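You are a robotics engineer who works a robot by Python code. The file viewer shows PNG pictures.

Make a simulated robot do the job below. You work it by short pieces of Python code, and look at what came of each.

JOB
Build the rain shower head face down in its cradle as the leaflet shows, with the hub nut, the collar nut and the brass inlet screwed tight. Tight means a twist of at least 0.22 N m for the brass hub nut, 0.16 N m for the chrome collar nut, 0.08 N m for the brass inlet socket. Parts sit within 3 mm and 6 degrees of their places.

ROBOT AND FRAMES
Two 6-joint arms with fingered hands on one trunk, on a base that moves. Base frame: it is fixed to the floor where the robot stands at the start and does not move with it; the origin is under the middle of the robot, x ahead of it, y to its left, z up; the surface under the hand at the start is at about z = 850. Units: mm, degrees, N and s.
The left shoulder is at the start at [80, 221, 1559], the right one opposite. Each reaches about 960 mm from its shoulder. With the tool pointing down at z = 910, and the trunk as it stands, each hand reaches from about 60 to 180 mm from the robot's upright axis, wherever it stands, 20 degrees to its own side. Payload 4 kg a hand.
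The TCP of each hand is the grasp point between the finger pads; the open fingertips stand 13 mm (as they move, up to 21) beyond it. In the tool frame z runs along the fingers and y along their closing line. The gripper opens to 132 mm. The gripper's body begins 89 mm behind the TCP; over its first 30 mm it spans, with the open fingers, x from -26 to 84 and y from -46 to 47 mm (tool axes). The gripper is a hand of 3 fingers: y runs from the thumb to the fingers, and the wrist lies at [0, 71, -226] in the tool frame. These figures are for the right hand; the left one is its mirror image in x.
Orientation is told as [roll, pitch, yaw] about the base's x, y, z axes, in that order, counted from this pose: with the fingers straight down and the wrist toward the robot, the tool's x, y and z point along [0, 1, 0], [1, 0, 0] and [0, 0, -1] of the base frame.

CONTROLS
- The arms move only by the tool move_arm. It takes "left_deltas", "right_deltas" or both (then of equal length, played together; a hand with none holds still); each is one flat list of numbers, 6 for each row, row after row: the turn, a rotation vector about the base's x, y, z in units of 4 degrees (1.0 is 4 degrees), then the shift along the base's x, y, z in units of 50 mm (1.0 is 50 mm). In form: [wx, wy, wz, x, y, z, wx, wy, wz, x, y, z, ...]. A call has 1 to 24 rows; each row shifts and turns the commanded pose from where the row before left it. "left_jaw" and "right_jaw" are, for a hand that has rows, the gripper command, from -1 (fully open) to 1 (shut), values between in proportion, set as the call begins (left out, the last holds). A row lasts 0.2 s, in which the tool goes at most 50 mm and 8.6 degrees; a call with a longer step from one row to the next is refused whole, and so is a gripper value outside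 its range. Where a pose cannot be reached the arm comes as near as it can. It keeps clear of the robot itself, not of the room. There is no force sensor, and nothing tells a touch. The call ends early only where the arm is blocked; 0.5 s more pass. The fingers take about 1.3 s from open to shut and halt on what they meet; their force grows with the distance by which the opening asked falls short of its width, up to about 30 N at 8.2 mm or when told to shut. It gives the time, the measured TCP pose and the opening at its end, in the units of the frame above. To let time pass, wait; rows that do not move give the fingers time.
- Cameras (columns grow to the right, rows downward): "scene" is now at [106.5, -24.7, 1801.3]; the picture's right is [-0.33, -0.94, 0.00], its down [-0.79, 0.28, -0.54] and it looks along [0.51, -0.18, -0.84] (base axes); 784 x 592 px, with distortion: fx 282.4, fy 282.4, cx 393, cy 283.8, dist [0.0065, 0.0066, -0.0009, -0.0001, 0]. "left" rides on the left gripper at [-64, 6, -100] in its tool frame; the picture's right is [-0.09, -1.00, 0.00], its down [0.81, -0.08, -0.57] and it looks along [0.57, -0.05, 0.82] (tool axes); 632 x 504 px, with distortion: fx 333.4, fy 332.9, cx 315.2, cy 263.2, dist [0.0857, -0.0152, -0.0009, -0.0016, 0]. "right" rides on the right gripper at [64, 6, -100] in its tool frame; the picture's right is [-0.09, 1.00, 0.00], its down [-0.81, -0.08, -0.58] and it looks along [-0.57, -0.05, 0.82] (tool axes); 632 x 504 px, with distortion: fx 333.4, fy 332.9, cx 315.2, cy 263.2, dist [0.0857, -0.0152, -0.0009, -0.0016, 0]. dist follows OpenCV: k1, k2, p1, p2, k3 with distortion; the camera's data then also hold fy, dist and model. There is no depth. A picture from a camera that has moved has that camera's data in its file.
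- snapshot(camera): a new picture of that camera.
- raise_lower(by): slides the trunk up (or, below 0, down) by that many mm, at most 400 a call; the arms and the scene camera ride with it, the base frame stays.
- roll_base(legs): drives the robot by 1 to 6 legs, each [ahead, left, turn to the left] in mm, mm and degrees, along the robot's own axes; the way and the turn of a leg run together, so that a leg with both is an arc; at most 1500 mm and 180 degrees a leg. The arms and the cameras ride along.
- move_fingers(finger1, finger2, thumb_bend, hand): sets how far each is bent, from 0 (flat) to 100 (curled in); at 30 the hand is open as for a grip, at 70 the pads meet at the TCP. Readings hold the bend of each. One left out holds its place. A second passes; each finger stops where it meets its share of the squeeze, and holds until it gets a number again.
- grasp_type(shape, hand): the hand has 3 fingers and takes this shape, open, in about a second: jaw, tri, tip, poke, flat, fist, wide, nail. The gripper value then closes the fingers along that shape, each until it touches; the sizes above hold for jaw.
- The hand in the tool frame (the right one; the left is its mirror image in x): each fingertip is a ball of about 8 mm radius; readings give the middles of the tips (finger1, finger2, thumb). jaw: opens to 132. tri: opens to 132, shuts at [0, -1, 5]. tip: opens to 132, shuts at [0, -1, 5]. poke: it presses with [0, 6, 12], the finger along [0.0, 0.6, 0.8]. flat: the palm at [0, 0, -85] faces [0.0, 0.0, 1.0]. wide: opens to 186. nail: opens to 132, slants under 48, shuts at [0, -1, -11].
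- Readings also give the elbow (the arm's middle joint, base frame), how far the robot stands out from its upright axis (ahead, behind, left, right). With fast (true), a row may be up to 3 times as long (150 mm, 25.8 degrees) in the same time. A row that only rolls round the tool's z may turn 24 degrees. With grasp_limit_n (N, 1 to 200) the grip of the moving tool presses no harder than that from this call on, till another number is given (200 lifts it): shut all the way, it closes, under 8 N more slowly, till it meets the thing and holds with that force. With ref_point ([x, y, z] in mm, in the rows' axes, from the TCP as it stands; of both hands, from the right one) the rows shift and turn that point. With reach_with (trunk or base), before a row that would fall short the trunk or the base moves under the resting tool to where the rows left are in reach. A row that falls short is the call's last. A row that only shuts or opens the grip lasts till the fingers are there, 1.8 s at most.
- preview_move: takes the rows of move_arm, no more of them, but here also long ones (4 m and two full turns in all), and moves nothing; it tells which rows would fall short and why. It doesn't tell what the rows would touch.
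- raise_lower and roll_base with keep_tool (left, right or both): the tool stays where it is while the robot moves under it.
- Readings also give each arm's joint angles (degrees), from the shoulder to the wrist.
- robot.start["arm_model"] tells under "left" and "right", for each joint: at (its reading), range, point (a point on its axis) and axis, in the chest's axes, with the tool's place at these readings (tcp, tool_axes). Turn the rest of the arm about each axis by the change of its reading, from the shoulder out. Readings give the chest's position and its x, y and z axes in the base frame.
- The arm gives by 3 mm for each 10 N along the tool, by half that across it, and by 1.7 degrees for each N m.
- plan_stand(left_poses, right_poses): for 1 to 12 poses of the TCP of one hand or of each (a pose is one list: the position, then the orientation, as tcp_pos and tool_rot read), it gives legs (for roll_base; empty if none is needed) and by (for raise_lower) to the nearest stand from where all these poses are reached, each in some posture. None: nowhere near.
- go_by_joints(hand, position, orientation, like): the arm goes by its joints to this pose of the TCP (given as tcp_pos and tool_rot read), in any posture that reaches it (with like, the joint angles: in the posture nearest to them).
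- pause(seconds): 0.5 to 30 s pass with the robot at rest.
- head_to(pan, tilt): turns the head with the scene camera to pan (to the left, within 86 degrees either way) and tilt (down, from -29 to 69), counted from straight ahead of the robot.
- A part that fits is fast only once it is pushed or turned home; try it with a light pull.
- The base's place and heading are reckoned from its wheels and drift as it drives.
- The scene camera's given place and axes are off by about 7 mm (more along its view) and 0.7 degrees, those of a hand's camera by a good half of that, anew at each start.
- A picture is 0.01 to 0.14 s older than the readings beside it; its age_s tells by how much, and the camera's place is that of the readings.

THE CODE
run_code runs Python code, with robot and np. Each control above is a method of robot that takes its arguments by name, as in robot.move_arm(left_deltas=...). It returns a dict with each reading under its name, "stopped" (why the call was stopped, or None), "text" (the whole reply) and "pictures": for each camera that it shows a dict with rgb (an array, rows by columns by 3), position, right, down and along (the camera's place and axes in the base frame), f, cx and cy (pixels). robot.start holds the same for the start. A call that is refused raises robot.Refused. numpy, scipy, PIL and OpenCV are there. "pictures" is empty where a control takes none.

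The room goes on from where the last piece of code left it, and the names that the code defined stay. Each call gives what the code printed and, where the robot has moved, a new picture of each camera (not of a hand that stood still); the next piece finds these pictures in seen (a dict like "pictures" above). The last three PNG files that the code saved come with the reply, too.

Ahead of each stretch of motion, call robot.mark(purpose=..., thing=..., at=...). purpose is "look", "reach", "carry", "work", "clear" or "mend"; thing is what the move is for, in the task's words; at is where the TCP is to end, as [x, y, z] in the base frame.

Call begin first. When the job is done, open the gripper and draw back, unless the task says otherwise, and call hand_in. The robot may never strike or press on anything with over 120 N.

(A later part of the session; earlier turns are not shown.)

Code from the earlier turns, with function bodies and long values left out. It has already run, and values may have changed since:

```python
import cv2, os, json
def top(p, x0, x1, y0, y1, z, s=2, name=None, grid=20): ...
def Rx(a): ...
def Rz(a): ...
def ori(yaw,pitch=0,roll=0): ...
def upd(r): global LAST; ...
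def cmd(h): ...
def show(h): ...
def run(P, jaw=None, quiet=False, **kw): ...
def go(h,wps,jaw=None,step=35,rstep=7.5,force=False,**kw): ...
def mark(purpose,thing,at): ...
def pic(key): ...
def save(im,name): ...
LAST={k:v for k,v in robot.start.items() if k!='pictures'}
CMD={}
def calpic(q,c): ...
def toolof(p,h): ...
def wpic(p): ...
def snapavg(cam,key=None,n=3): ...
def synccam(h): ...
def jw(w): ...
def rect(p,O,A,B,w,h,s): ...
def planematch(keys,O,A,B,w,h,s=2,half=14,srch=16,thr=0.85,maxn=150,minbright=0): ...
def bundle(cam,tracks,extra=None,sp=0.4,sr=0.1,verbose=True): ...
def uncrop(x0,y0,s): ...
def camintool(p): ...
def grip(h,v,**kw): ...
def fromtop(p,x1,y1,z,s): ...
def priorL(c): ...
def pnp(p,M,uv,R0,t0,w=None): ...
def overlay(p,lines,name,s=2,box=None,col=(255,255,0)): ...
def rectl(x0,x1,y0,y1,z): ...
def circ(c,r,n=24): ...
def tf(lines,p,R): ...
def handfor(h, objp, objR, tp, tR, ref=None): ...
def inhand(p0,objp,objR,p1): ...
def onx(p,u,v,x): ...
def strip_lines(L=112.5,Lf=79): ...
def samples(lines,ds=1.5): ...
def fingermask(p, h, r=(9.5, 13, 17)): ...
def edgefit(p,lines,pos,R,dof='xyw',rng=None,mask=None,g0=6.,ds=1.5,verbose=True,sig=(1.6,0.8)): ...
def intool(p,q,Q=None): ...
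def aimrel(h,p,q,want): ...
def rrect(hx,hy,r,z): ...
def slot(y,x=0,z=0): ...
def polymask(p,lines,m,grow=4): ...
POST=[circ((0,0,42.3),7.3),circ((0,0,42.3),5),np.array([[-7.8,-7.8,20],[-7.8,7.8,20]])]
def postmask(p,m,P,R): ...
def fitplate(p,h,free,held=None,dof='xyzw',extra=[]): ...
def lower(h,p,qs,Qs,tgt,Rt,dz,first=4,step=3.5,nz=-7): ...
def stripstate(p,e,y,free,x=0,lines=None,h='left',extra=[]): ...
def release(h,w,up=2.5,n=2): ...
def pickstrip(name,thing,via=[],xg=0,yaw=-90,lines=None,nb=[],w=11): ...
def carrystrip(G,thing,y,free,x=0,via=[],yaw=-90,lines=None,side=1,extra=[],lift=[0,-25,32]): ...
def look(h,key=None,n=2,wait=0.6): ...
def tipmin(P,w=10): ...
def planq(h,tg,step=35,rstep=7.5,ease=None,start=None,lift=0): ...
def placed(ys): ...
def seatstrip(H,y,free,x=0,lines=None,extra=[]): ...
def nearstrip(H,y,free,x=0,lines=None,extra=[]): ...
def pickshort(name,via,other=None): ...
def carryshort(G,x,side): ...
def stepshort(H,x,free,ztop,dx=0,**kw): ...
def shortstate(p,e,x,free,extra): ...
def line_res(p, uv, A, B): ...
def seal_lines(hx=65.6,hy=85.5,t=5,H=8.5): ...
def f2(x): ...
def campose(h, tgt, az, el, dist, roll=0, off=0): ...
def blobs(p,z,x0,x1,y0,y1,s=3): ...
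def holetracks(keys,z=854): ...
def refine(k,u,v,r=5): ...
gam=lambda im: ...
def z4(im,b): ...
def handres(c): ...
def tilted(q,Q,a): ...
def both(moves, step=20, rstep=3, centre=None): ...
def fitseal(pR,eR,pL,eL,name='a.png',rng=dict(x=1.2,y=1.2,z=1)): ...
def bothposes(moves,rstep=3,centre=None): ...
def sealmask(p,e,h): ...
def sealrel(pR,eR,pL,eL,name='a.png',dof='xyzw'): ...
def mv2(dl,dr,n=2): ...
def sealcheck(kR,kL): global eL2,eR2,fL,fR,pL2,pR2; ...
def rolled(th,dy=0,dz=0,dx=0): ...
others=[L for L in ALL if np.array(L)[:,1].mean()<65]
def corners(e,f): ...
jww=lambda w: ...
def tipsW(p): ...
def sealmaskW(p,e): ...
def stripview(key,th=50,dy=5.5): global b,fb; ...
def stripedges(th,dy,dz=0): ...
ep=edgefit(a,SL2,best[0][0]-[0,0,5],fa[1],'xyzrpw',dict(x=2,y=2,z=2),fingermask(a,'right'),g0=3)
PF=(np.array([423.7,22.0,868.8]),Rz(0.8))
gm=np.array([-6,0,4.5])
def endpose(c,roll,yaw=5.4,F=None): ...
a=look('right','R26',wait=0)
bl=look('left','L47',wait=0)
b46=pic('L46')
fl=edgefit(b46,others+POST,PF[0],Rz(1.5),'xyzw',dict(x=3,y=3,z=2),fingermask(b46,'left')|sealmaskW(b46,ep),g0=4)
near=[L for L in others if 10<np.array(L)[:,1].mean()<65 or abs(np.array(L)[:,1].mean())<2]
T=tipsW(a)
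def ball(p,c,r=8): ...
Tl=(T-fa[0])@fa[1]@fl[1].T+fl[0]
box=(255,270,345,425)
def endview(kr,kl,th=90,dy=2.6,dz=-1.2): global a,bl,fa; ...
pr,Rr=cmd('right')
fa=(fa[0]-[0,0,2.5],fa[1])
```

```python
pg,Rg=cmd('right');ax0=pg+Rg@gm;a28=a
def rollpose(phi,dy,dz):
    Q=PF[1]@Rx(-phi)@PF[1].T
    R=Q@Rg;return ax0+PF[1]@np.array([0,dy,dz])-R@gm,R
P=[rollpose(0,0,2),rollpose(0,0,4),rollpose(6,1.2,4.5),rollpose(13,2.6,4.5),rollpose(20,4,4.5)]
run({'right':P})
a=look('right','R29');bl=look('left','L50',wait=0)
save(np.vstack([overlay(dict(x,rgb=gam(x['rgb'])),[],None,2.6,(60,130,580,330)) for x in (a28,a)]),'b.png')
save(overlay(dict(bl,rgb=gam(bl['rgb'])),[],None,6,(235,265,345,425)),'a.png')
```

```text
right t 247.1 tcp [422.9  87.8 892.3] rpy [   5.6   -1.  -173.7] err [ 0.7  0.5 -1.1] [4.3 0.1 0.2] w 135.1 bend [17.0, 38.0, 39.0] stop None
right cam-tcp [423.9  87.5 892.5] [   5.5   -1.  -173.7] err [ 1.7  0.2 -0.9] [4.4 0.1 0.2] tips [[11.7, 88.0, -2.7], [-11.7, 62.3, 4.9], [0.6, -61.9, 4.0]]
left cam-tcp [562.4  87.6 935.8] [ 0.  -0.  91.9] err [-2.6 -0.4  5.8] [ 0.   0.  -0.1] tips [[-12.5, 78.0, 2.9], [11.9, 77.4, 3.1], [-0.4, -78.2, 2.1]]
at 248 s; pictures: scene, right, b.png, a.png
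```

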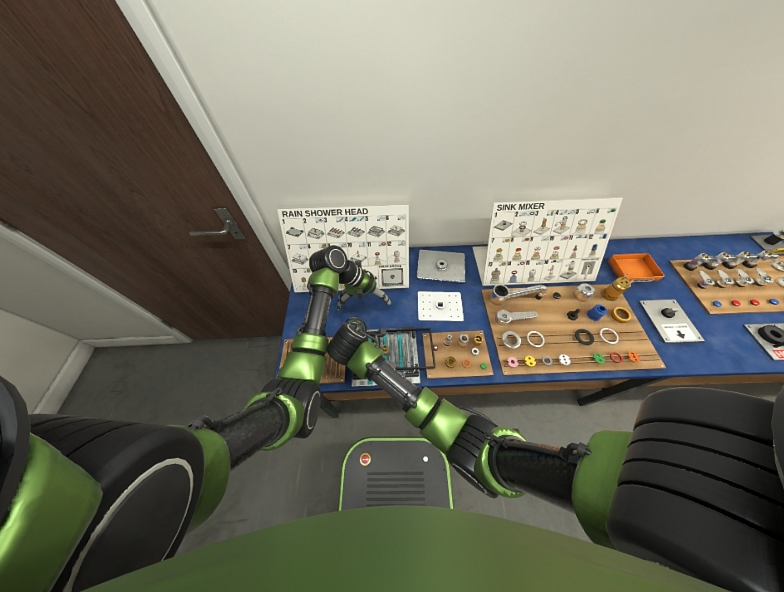

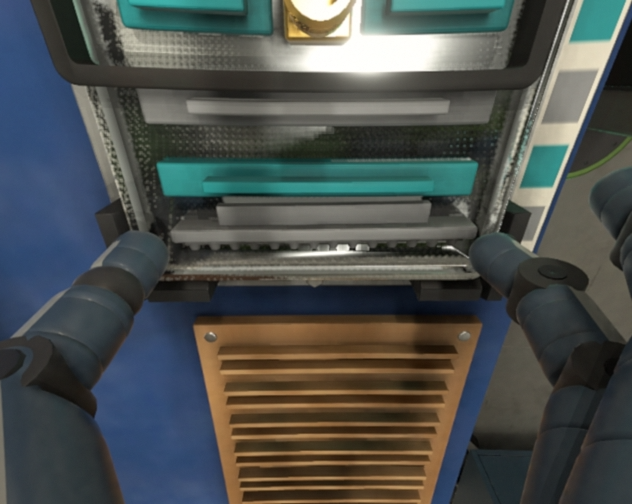

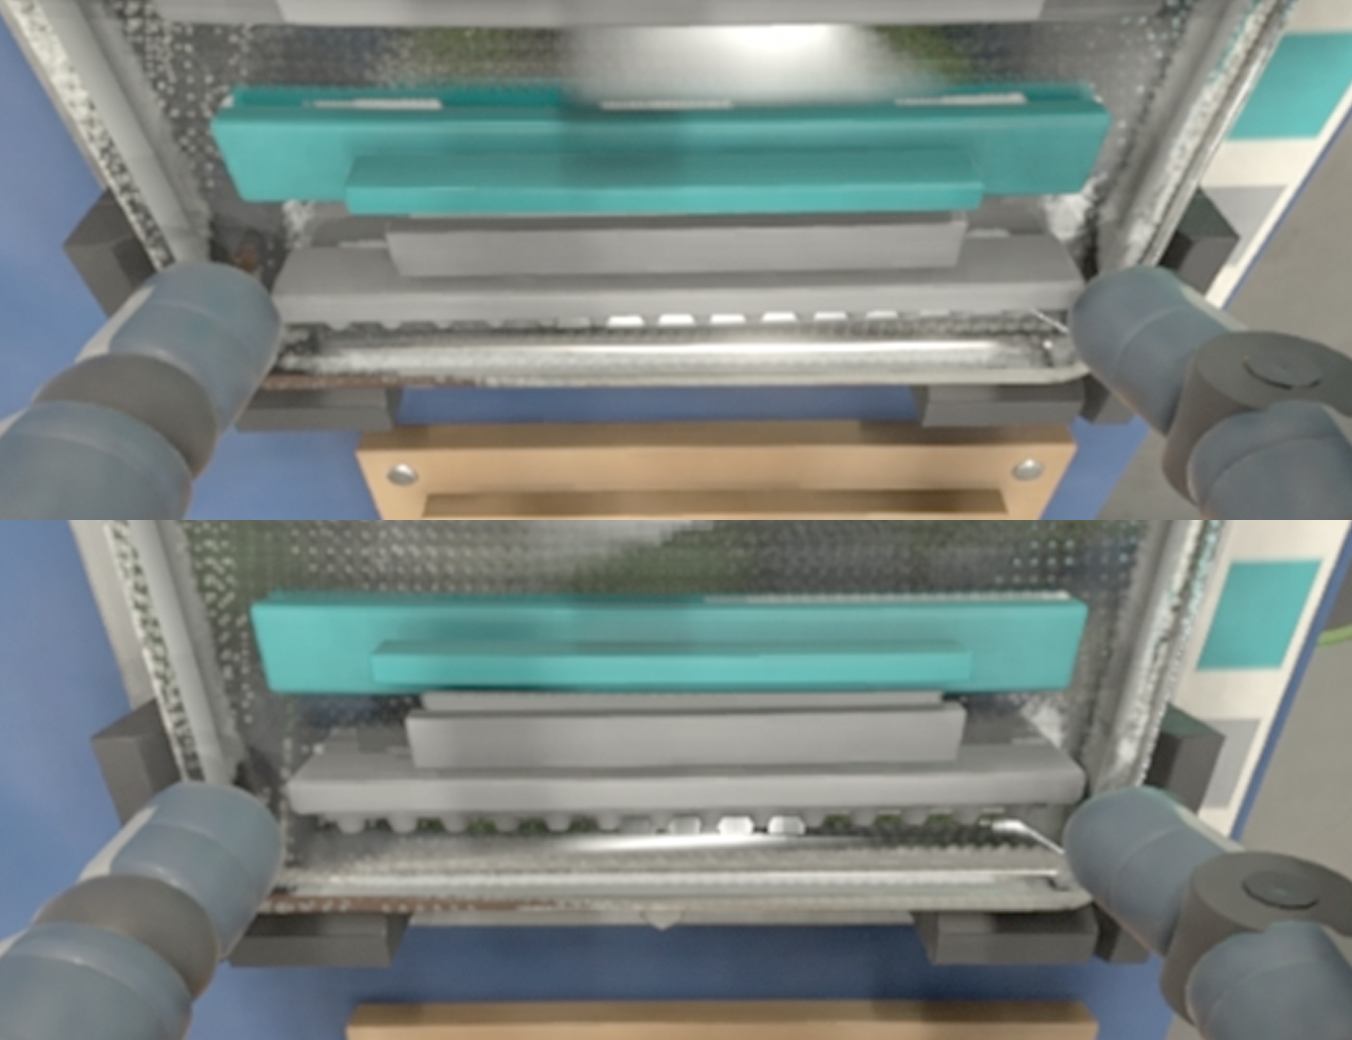

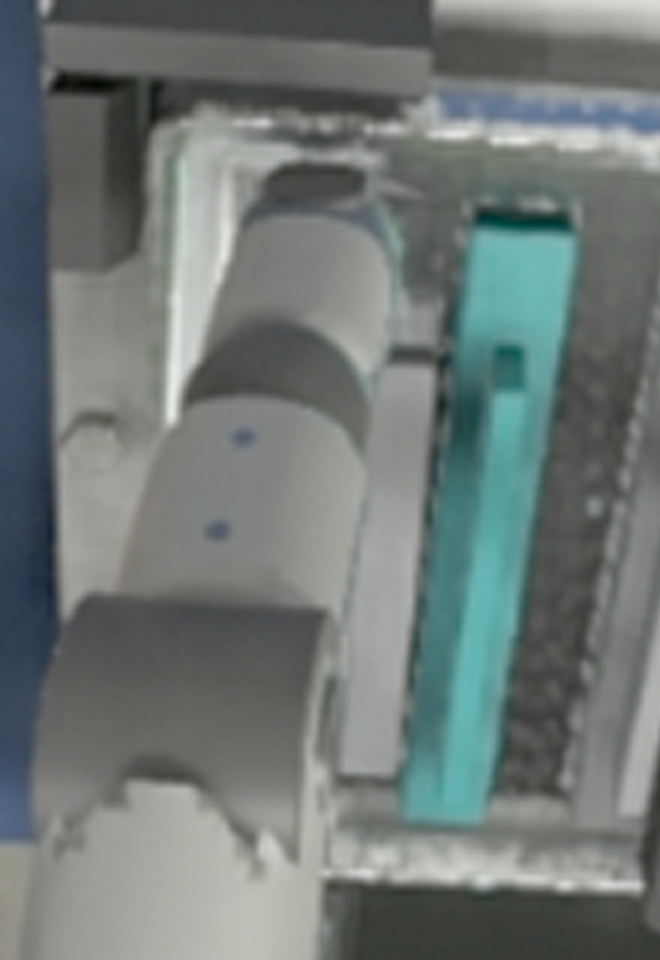

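```python
def standview(a,name='a.png'):
    ims=[]
    for z in (872.8,879.9):
        im=top(dict(a,rgb=gam(a['rgb'])),355,492,60,115,z,s=8,grid=0)
        im=np.ascontiguousarray(np.rot90(im,1))   # left = +x, down = +y
        for y in range(60,116,5):
            r=int((y-60)*8);cv2.line(im,(0,r),(25,r),(255,255,0),1);cv2.putText(im,str(y),(28,r+4),0,0.45,(255,255,0),1)
            for x in (375,400,424,450,475): cv2.drawMarker(im,(int((492-x)*8),r),(255,0,255),cv2.MARKER_CROSS,7,1)
        ims.append(im)
    save(np.vstack(ims),name)
standview(a)
print(tipsW(a).round(1), {k:v for k,v in LAST.items() if 'tip' in k or 'elbow' in k})
```

```text
[[337.8  66.5 897.8]
 [360.7  91.7 887.5]
 [485.5  93.3 887.5]] {'left_fingertips': [[-12.5, 78.0, 2.9], [11.9, 77.4, 3.1], [-0.4, -78.2, 2.1]], 'left_elbow': [706.3, 207.5, 1140.3], 'right_fingertips': [[11.7, 88.0, -2.7], [-11.7, 62.3, 4.9], [0.6, -61.9, 4.0]], 'right_elbow': [383.4, 22.1, 1127.8]}
at 248 s; pictures: a.png
```

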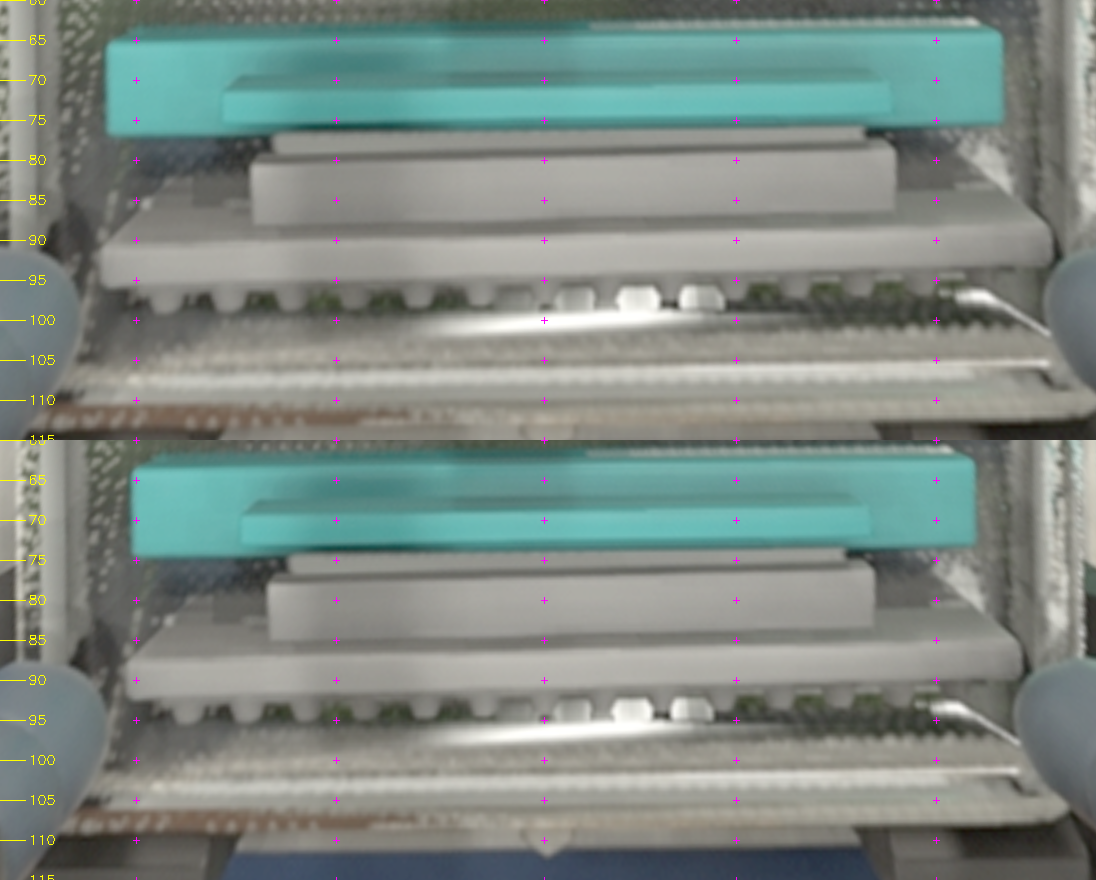

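```python
gm=np.array([-6,0,4.5])
def twotip(x,y,z,yaw=0.7+7.0+0.7,roll=-4):
    R=Rz(0.7)@Rx(roll)@ori(180+yaw-0.7,0.5)
    return np.array([x,y,z])-R@gm,R
mark('mend','outer grey strip',twotip(420.2,99,882)[0])
P=[twotip(421,98,890),twotip(420,102.7,890)]
run({'right':P})
upd(robot.move_fingers(finger2=44.8,thumb_bend=44.8,hand='right'))
run({'right':[twotip(420,102.7,886),twotip(420,102.5,883)]})
a=look('right','R30');print(tipsW(a).round(1));standview(a)
```

```text
right t 248.5 tcp [421.9  97.4 893.2] rpy [  -0.5   -0.7 -171.4] err [ 1.   0.3 -1.7] [4.4 0.3 0.2] w 135.1 bend [17.0, 38.0, 39.0] stop None
right t 250.5 tcp [422.1  97.7 888.4] rpy [  -0.5   -0.6 -171.3] err [1.2 0.8 0.5] [4.4 0.2 0.3] w 125.7 bend [17.0, 43.0, 43.0] stop None
right cam-tcp [421.1  96.6 886.9] [  -0.5   -0.6 -171.3] err [ 0.2 -0.2 -0.9] [4.5 0.2 0.3] tips [[11.7, 88.0, -2.7], [-12.4, 51.8, 7.2], [0.5, -51.9, 3.9]]
[[335.9  71.8 890.4]
 [367.9 101.1 880.4]
 [472.4 104.  882.5]]
at 251 s; pictures: scene, right, a.png
```

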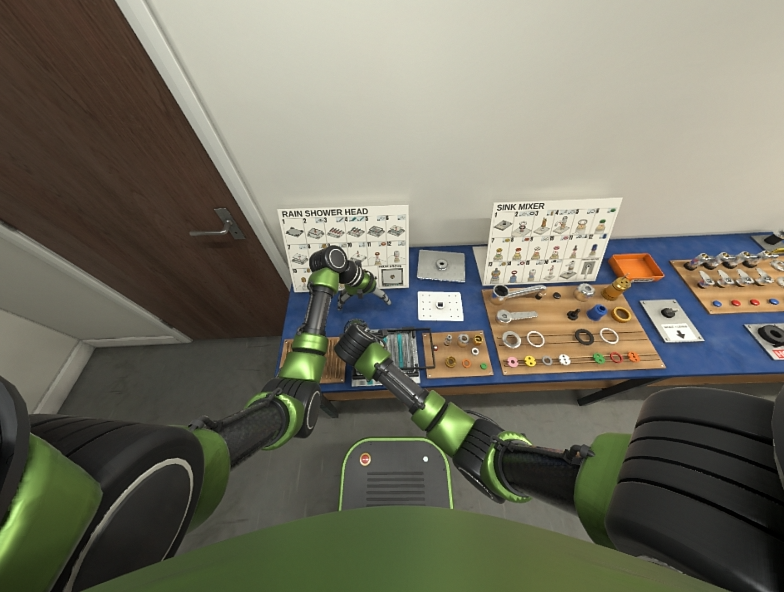

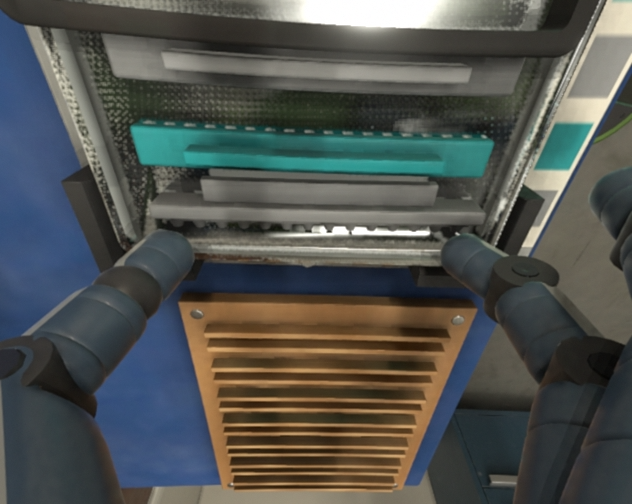

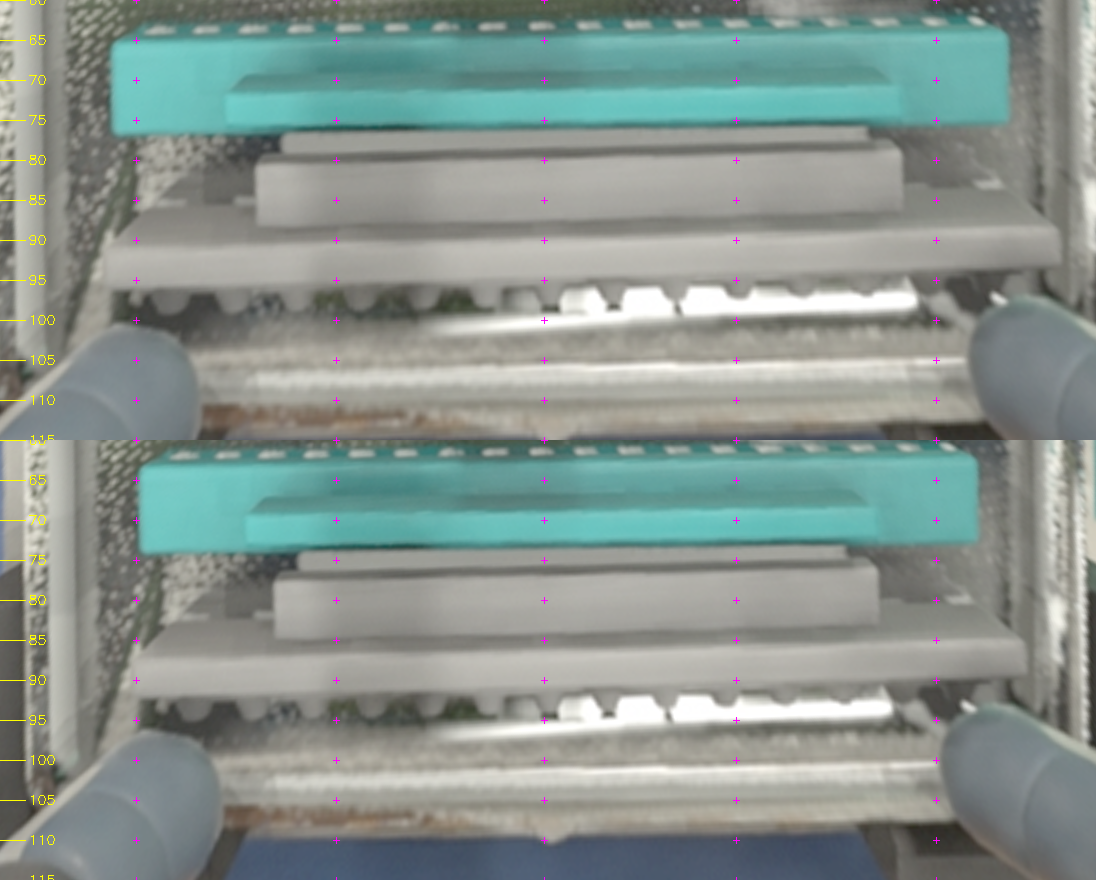

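```python
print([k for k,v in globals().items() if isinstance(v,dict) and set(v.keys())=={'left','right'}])
pr,Rr=cmd('right')
run({'right':[(pr+[0.3,-1.3,0],Rr),(pr+[0.6,-2.6,-0.3],Rr),(pr+[1.0,-3.8,-0.3],Rr)]})
a=look('right','R31');print(tipsW(a).round(1));standview(a)
bl=look('left','L51',wait=0);save(overlay(dict(bl,rgb=gam(bl['rgb'])),[],None,6,(235,265,345,425)),'b.png')
```

```text
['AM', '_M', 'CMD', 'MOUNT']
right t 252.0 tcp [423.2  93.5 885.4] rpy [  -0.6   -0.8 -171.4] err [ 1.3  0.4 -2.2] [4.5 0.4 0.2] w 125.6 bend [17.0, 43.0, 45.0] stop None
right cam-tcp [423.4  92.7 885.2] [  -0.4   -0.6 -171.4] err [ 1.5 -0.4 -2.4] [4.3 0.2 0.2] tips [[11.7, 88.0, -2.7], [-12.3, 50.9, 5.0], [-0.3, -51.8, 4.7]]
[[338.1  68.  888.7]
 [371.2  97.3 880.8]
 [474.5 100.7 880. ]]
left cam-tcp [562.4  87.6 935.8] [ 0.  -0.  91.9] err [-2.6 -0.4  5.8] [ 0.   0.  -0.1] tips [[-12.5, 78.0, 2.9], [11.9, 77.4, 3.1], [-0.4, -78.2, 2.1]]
at 253 s; pictures: scene, right, a.png, b.png
```

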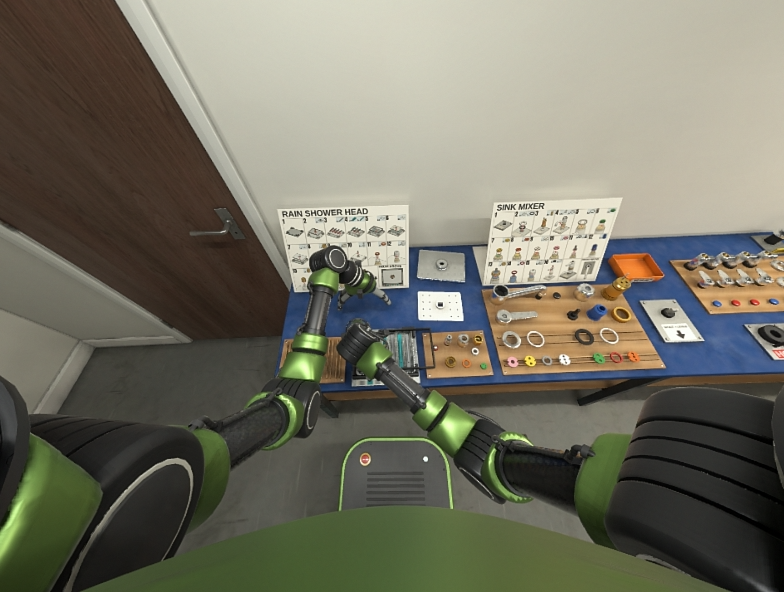

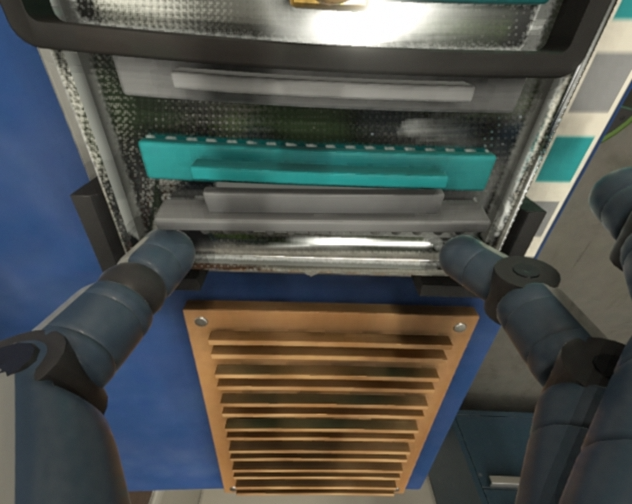

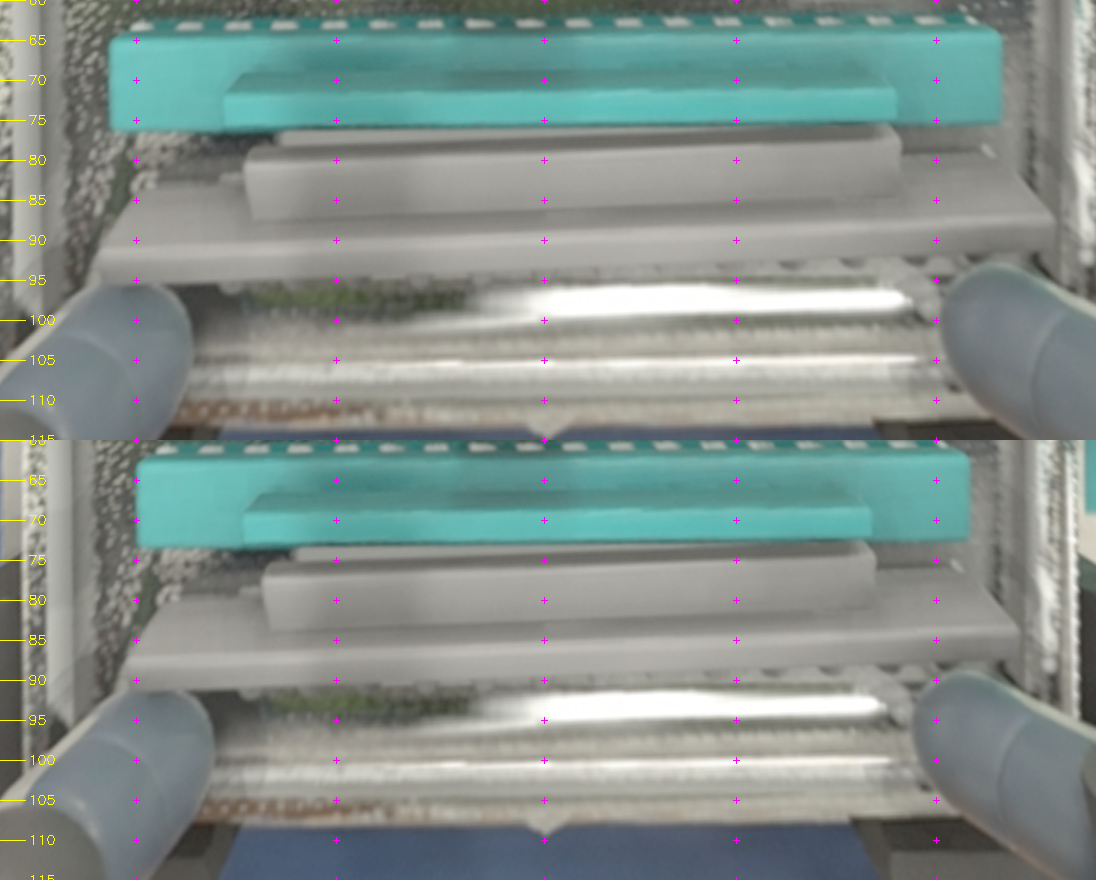

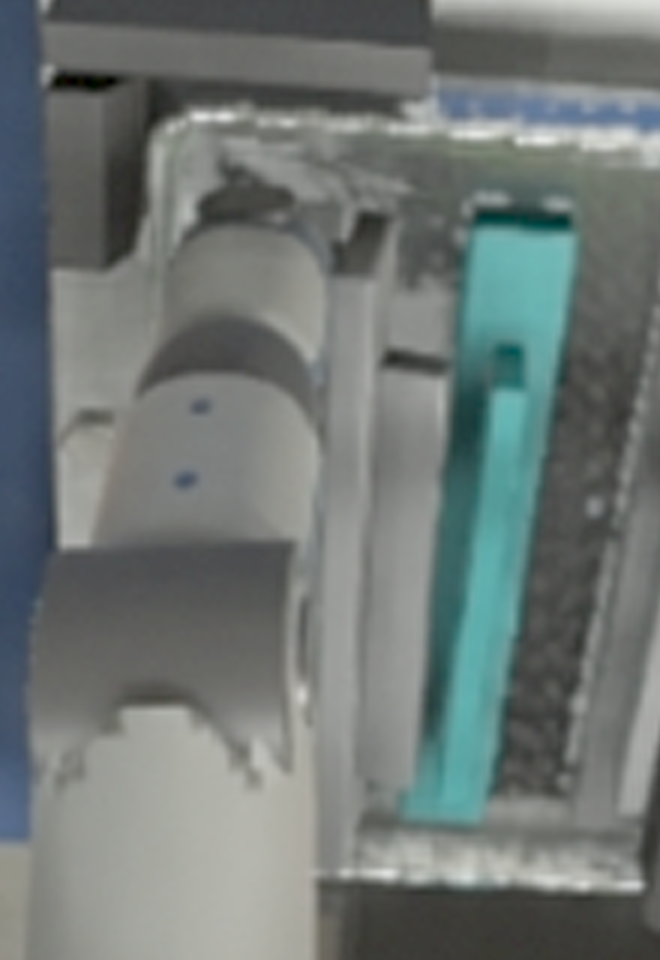

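```python
print(CMD['right'])
c=CMD['right'];p_before=cmd('right')
```

```text
(array([766.57369291, -16.03805105, 887.59663394]), array([[-0.61399574, -0.78731907, -0.05601705],
       [-0.7863781 ,  0.61628374, -0.04247161],
       [ 0.06796111,  0.01797319, -0.99752607]]))
at 253 s; pictures: none, as the robot has not moved
```

```python
B=Rz(-46.4)
CMD['right']=(CMD['right'][0],B@Rx(4.4)@B.T@CMD['right'][1]);show('right')
pr,Rr=cmd('right')
def twotip(x,y,z,yaw=0.7+6.6-0.6,roll=0):
    R=Rz(0.7)@Rx(roll)@ori(180+yaw-0.7,0.2)
    return np.array([x,y,z])-R@gm,R
off=np.array([-1.2,0,1.2])   # the arm's present error
P=[(pr+[0,1.5,4],Rr),(pr+[0,1.5,11],Rr)]+[twotip(*(np.array(v)+off)) for v in ([421,88,893],[421,76,893],[421,71.5,890],[421,71.5,885.5])]
run({'right':P})
a=look('right','R32');print(tipsW(a).round(1));standview(a)
bl=look('left','L52',wait=0);save(overlay(dict(bl,rgb=gam(bl['rgb'])),[],None,6,(235,265,345,425)),'b.png')
```

```text
right t 252.6 tcp [423.1  93.4 885.5] rpy [  -0.5   -0.6 -171.4] err [ 1.2  0.3 -2.1] [0.  0.2 0.2] w 125.9 bend [17.0, 44.0, 42.0] stop None
right t 254.4 tcp [421.   64.9 891.6] rpy [-1.000e-01 -4.000e-01 -1.732e+02] err [ 0.5 -0.6  0.4] [0.1 0.2 0.1] w 125.7 bend [17.0, 44.0, 44.0] stop None
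right cam-tcp [421.1  65.2 890.8] [-1.000e-01 -3.000e-01 -1.733e+02] err [ 0.6 -0.4 -0.4] [0.1 0.1 0. ] tips [[11.7, 88.0, -2.7], [-12.4, 50.1, 5.5], [0.2, -51.3, 4.5]]
[[335.1  43.2 893.9]
 [369.8  71.6 885.6]
 [472.   71.  886.1]]
left cam-tcp [562.5  87.4 935.8] [ 0.  -0.  91.9] err [-2.5 -0.6  5.8] [ 0.   0.  -0.1] tips [[-12.5, 78.0, 2.9], [11.9, 77.4, 3.1], [-0.4, -78.2, 2.1]]
at 255 s; pictures: scene, right, a.png, b.png
```

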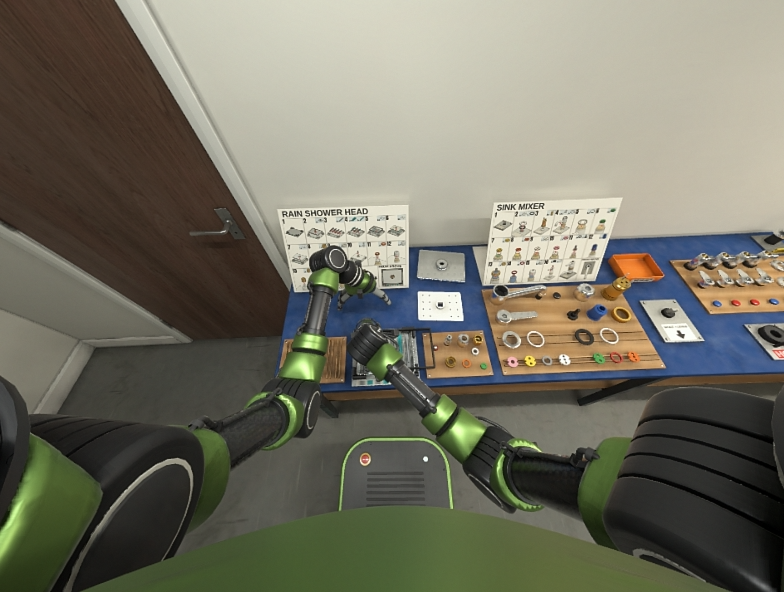

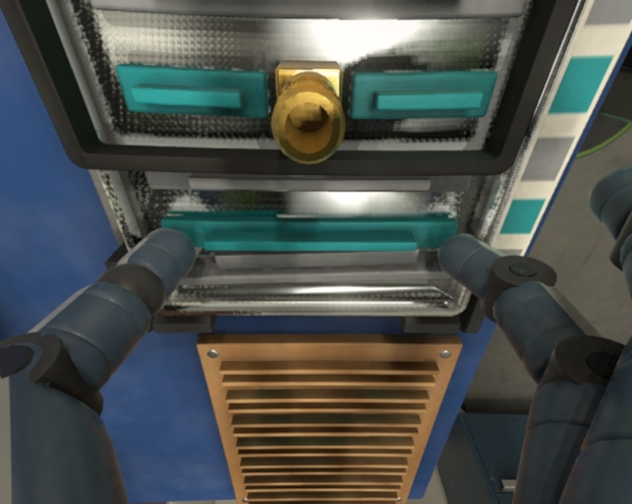

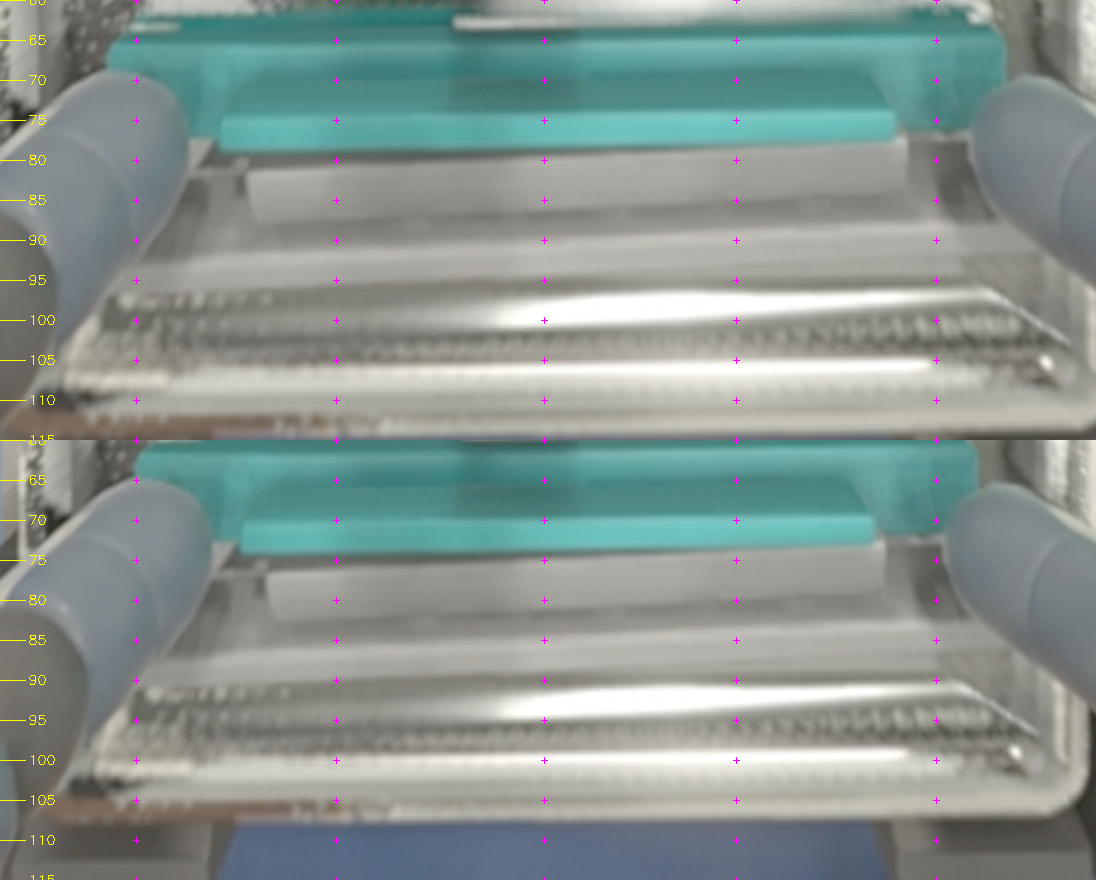

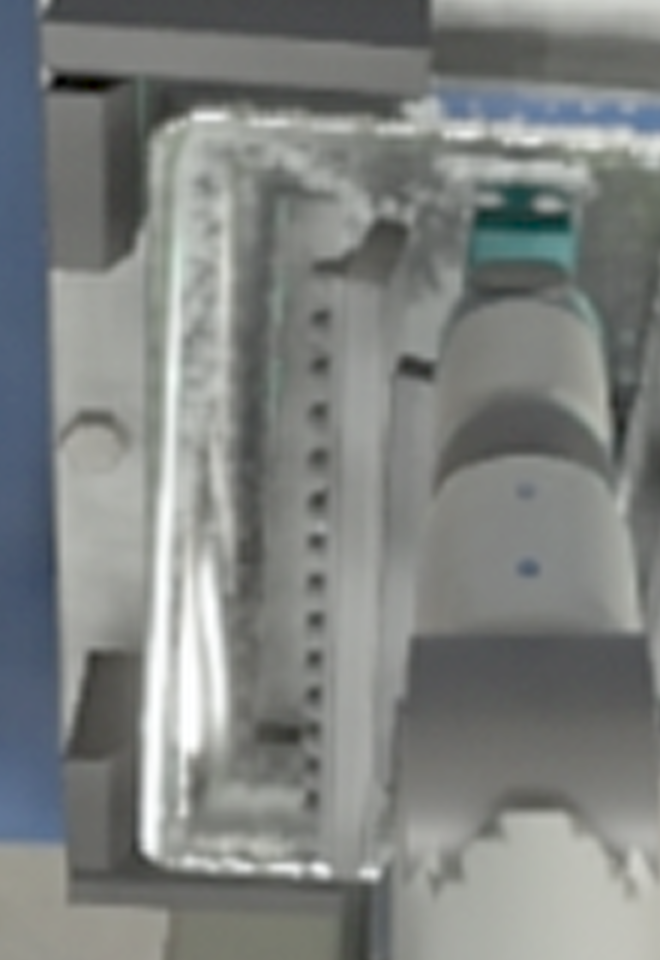

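```python
pr,Rr=cmd('right')
run({'right':[(pr+[0,0,-3],Rr),(pr+[0,0,-3],Rr),(pr+[0.3,6.5,-3],Rr),(pr+[0.6,13,-2.5],Rr)]})
a=look('right','R33');print(tipsW(a).round(1));standview(a)
bl=look('left','L53',wait=0);save(overlay(dict(bl,rgb=gam(bl['rgb'])),[],None,6,(235,265,345,425)),'b.png')
```

```text
right t 256.3 tcp [421.6  78.1 889.5] rpy [-1.000e-01 -4.000e-01 -1.732e+02] err [ 0.4 -0.4  0.8] [0.1 0.2 0.1] w 125.7 bend [17.0, 44.0, 44.0] stop None
right cam-tcp [422.4  78.9 888.6] [-1.000e-01 -3.000e-01 -1.732e+02] err [ 1.3  0.3 -0.1] [0.  0.1 0.1] tips [[11.7, 88.0, -2.7], [-11.8, 51.1, 5.4], [0.2, -51.3, 4.5]]
[[336.4  56.8 891.8]
 [370.2  84.5 883.5]
 [473.3  84.8 883.9]]
left cam-tcp [562.5  87.5 935.8] [ 0.  -0.  91.9] err [-2.5 -0.5  5.8] [ 0.   0.  -0.1] tips [[-12.5, 78.0, 2.9], [11.9, 77.4, 3.1], [-0.4, -78.2, 2.1]]
at 257 s; pictures: scene, right, a.png, b.png
```

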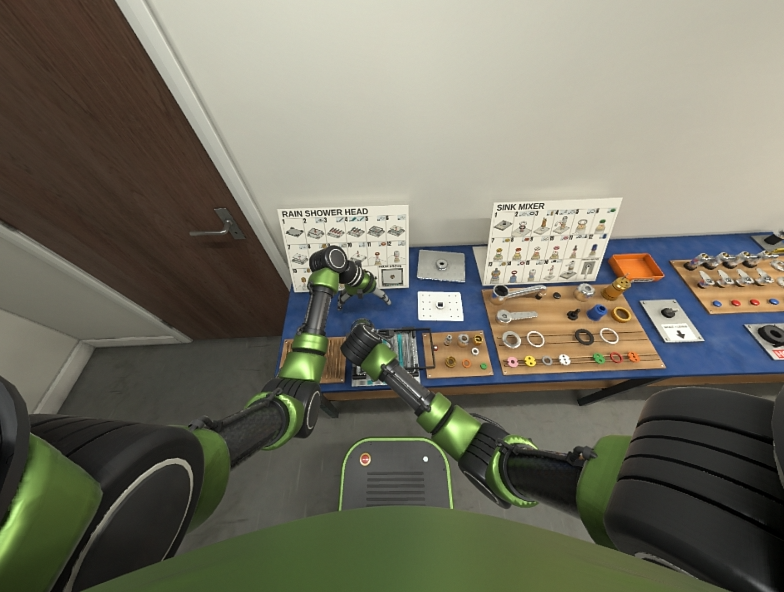

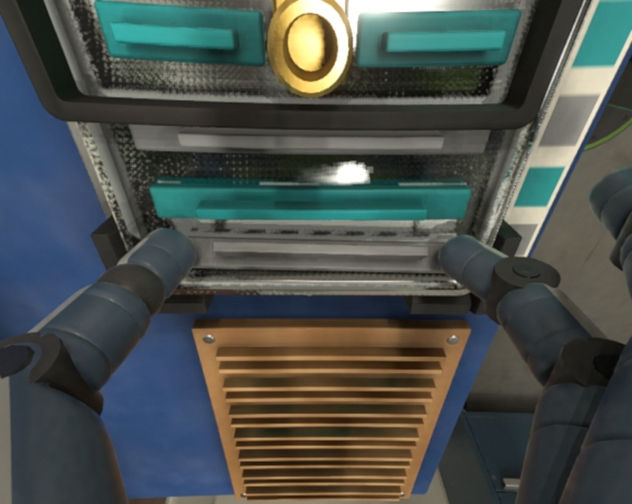

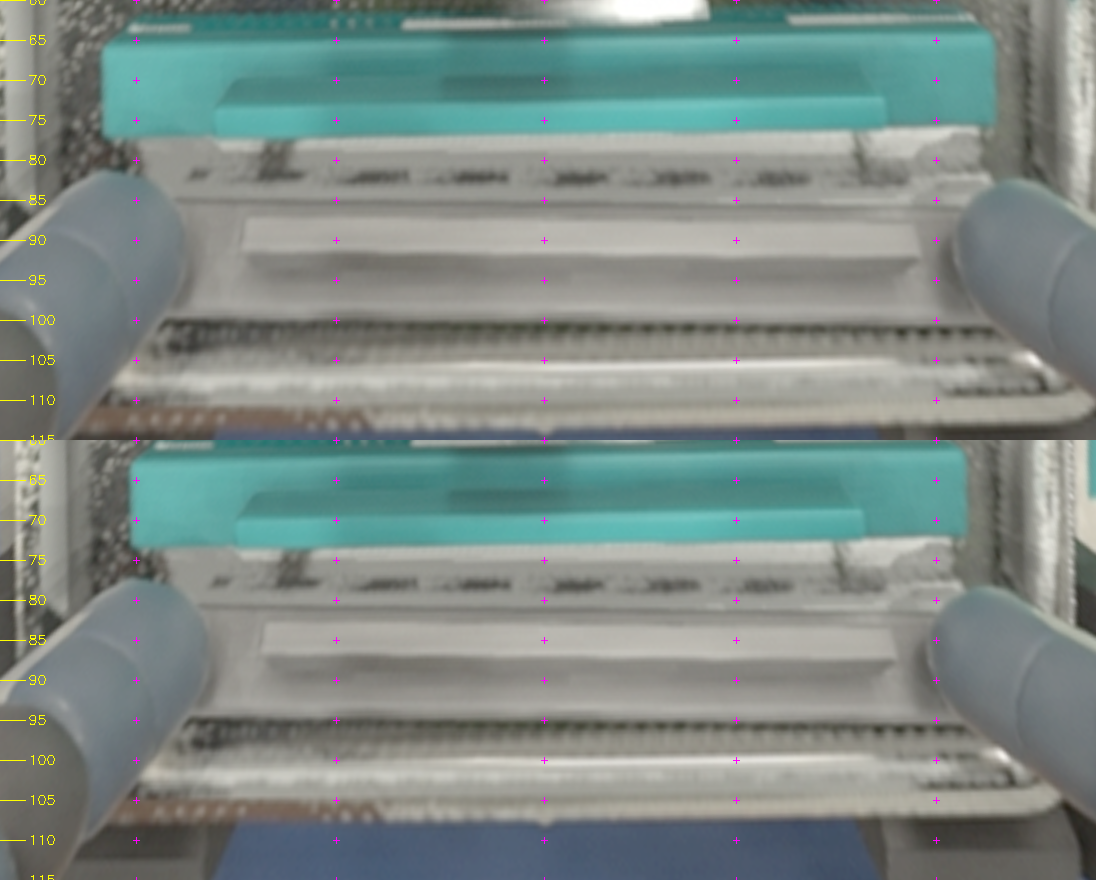

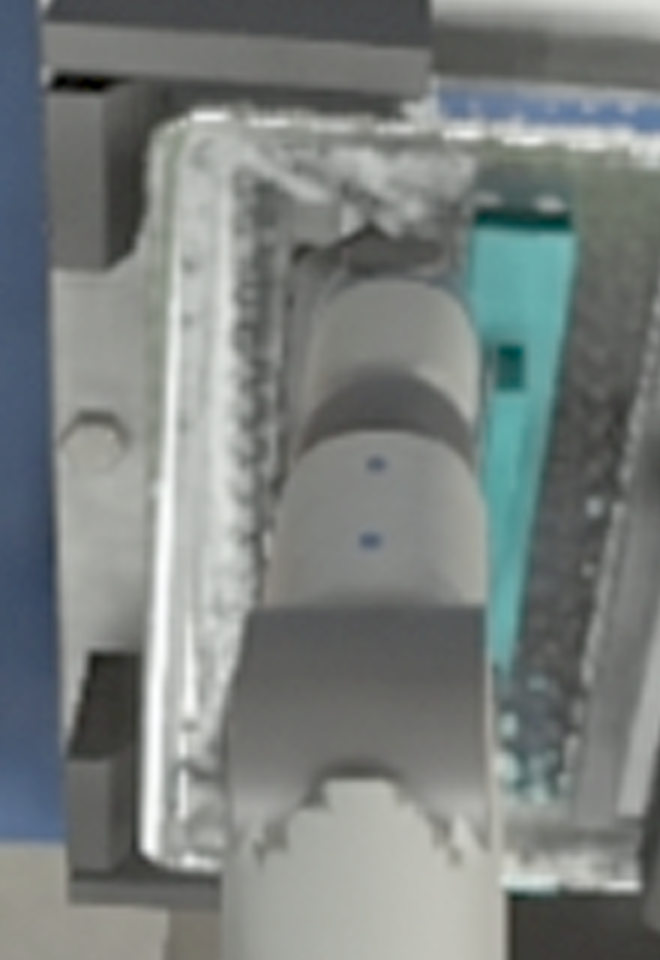

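```python
upd(robot.move_fingers(finger2=47.8,hand='right'))
a=look('right','R34',wait=0.5);print(tipsW(a).round(1));standview(a)
bl=look('left','L54',wait=0);save(overlay(dict(bl,rgb=gam(bl['rgb'])),[],None,6,(235,265,345,425)),'b.png')
```

```text
right cam-tcp [422.3  78.8 888.6] [-1.000e-01 -3.000e-01 -1.732e+02] err [ 1.2  0.2 -0.1] [0.  0.1 0.1] tips [[11.7, 88.0, -2.7], [-11.9, 47.1, 5.4], [0.2, -51.3, 4.5]]
[[336.3  56.7 891.8]
 [374.1  85.  883.5]
 [473.2  84.7 883.9]]
left cam-tcp [562.4  87.5 935.8] [ 0.  -0.  91.9] err [-2.6 -0.5  5.8] [ 0.   0.  -0.1] tips [[-12.5, 78.0, 2.9], [11.9, 77.4, 3.1], [-0.4, -78.2, 2.1]]
at 258 s; pictures: scene, a.png, b.png
```

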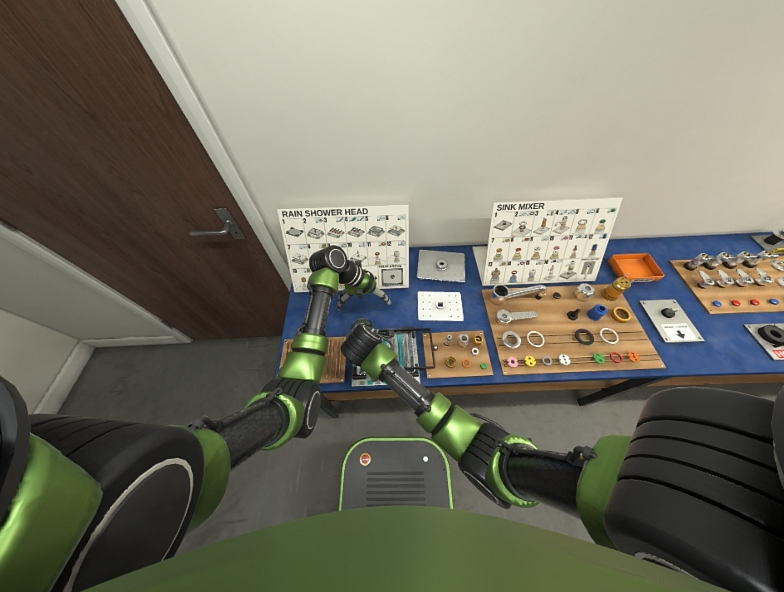

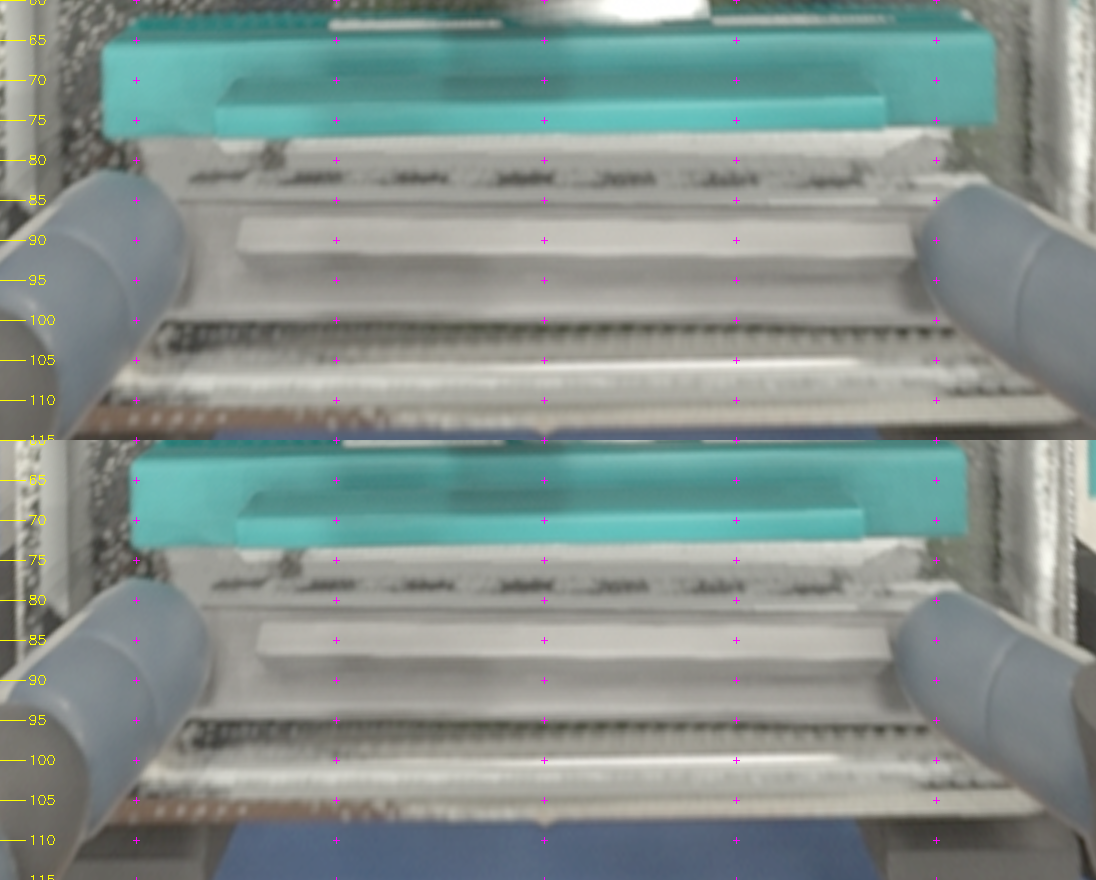

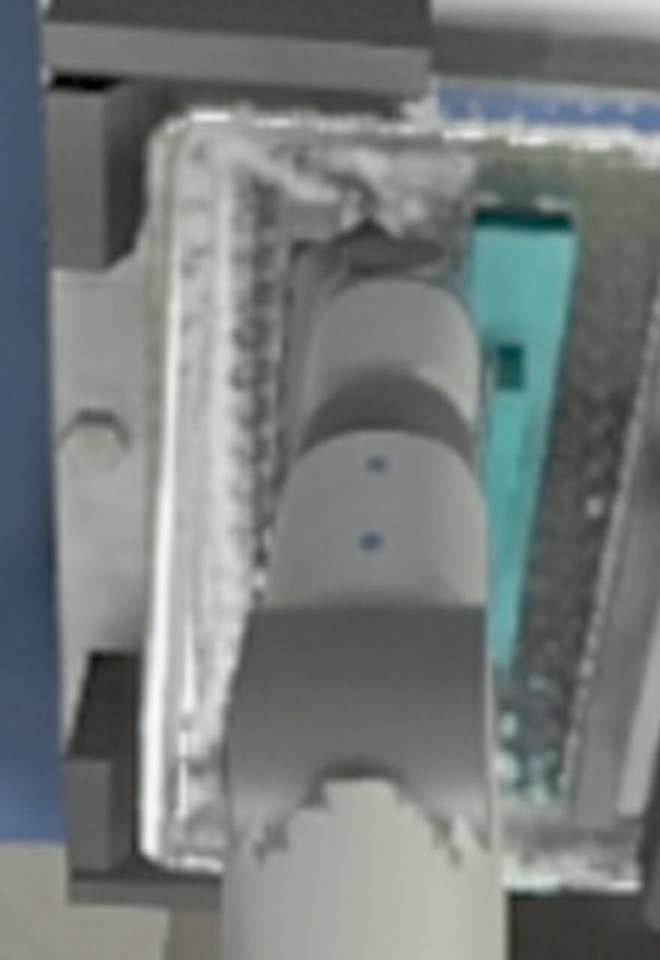

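```python
show('right')
upd(robot.move_fingers(finger2=49.8,hand='right'));show('right')
a=look('right','R35',wait=0.5);print(tipsW(a).round(1));standview(a)
bl=look('left','L55',wait=0);save(overlay(dict(bl,rgb=gam(bl['rgb'])),[],None,6,(235,265,345,425)),'b.png')
```

```text
right t 258.2 tcp [421.5  78.2 889.6] rpy [-1.000e-01 -4.000e-01 -1.732e+02] err [ 0.4 -0.3  0.9] [0.1 0.2 0.1] w 125.7 bend [17.0, 47.0, 44.0] stop None
right t 259.5 tcp [421.6  78.2 890. ] rpy [  -0.2   -0.4 -173.2] err [ 0.5 -0.3  1.3] [0.2 0.2 0.1] w 126.1 bend [17.0, 48.0, 43.0] stop None
right cam-tcp [422.3  78.8 889.2] [-1.000e-01 -4.000e-01 -1.731e+02] err [1.2 0.2 0.5] [0.1 0.2 0.2] tips [[11.7, 88.0, -2.7], [-12.3, 43.7, 5.6], [0.5, -53.7, 3.2]]
[[336.4  56.6 892.4]
 [377.4  85.8 883.9]
 [475.7  84.7 885.6]]
left cam-tcp [562.5  87.4 935.9] [-0.  -0.  91.9] err [-2.5 -0.6  5.9] [ 0.  -0.  -0.1] tips [[-12.5, 78.0, 2.9], [11.9, 77.4, 3.1], [-0.4, -78.2, 2.1]]
at 260 s; pictures: scene, a.png, b.png
```

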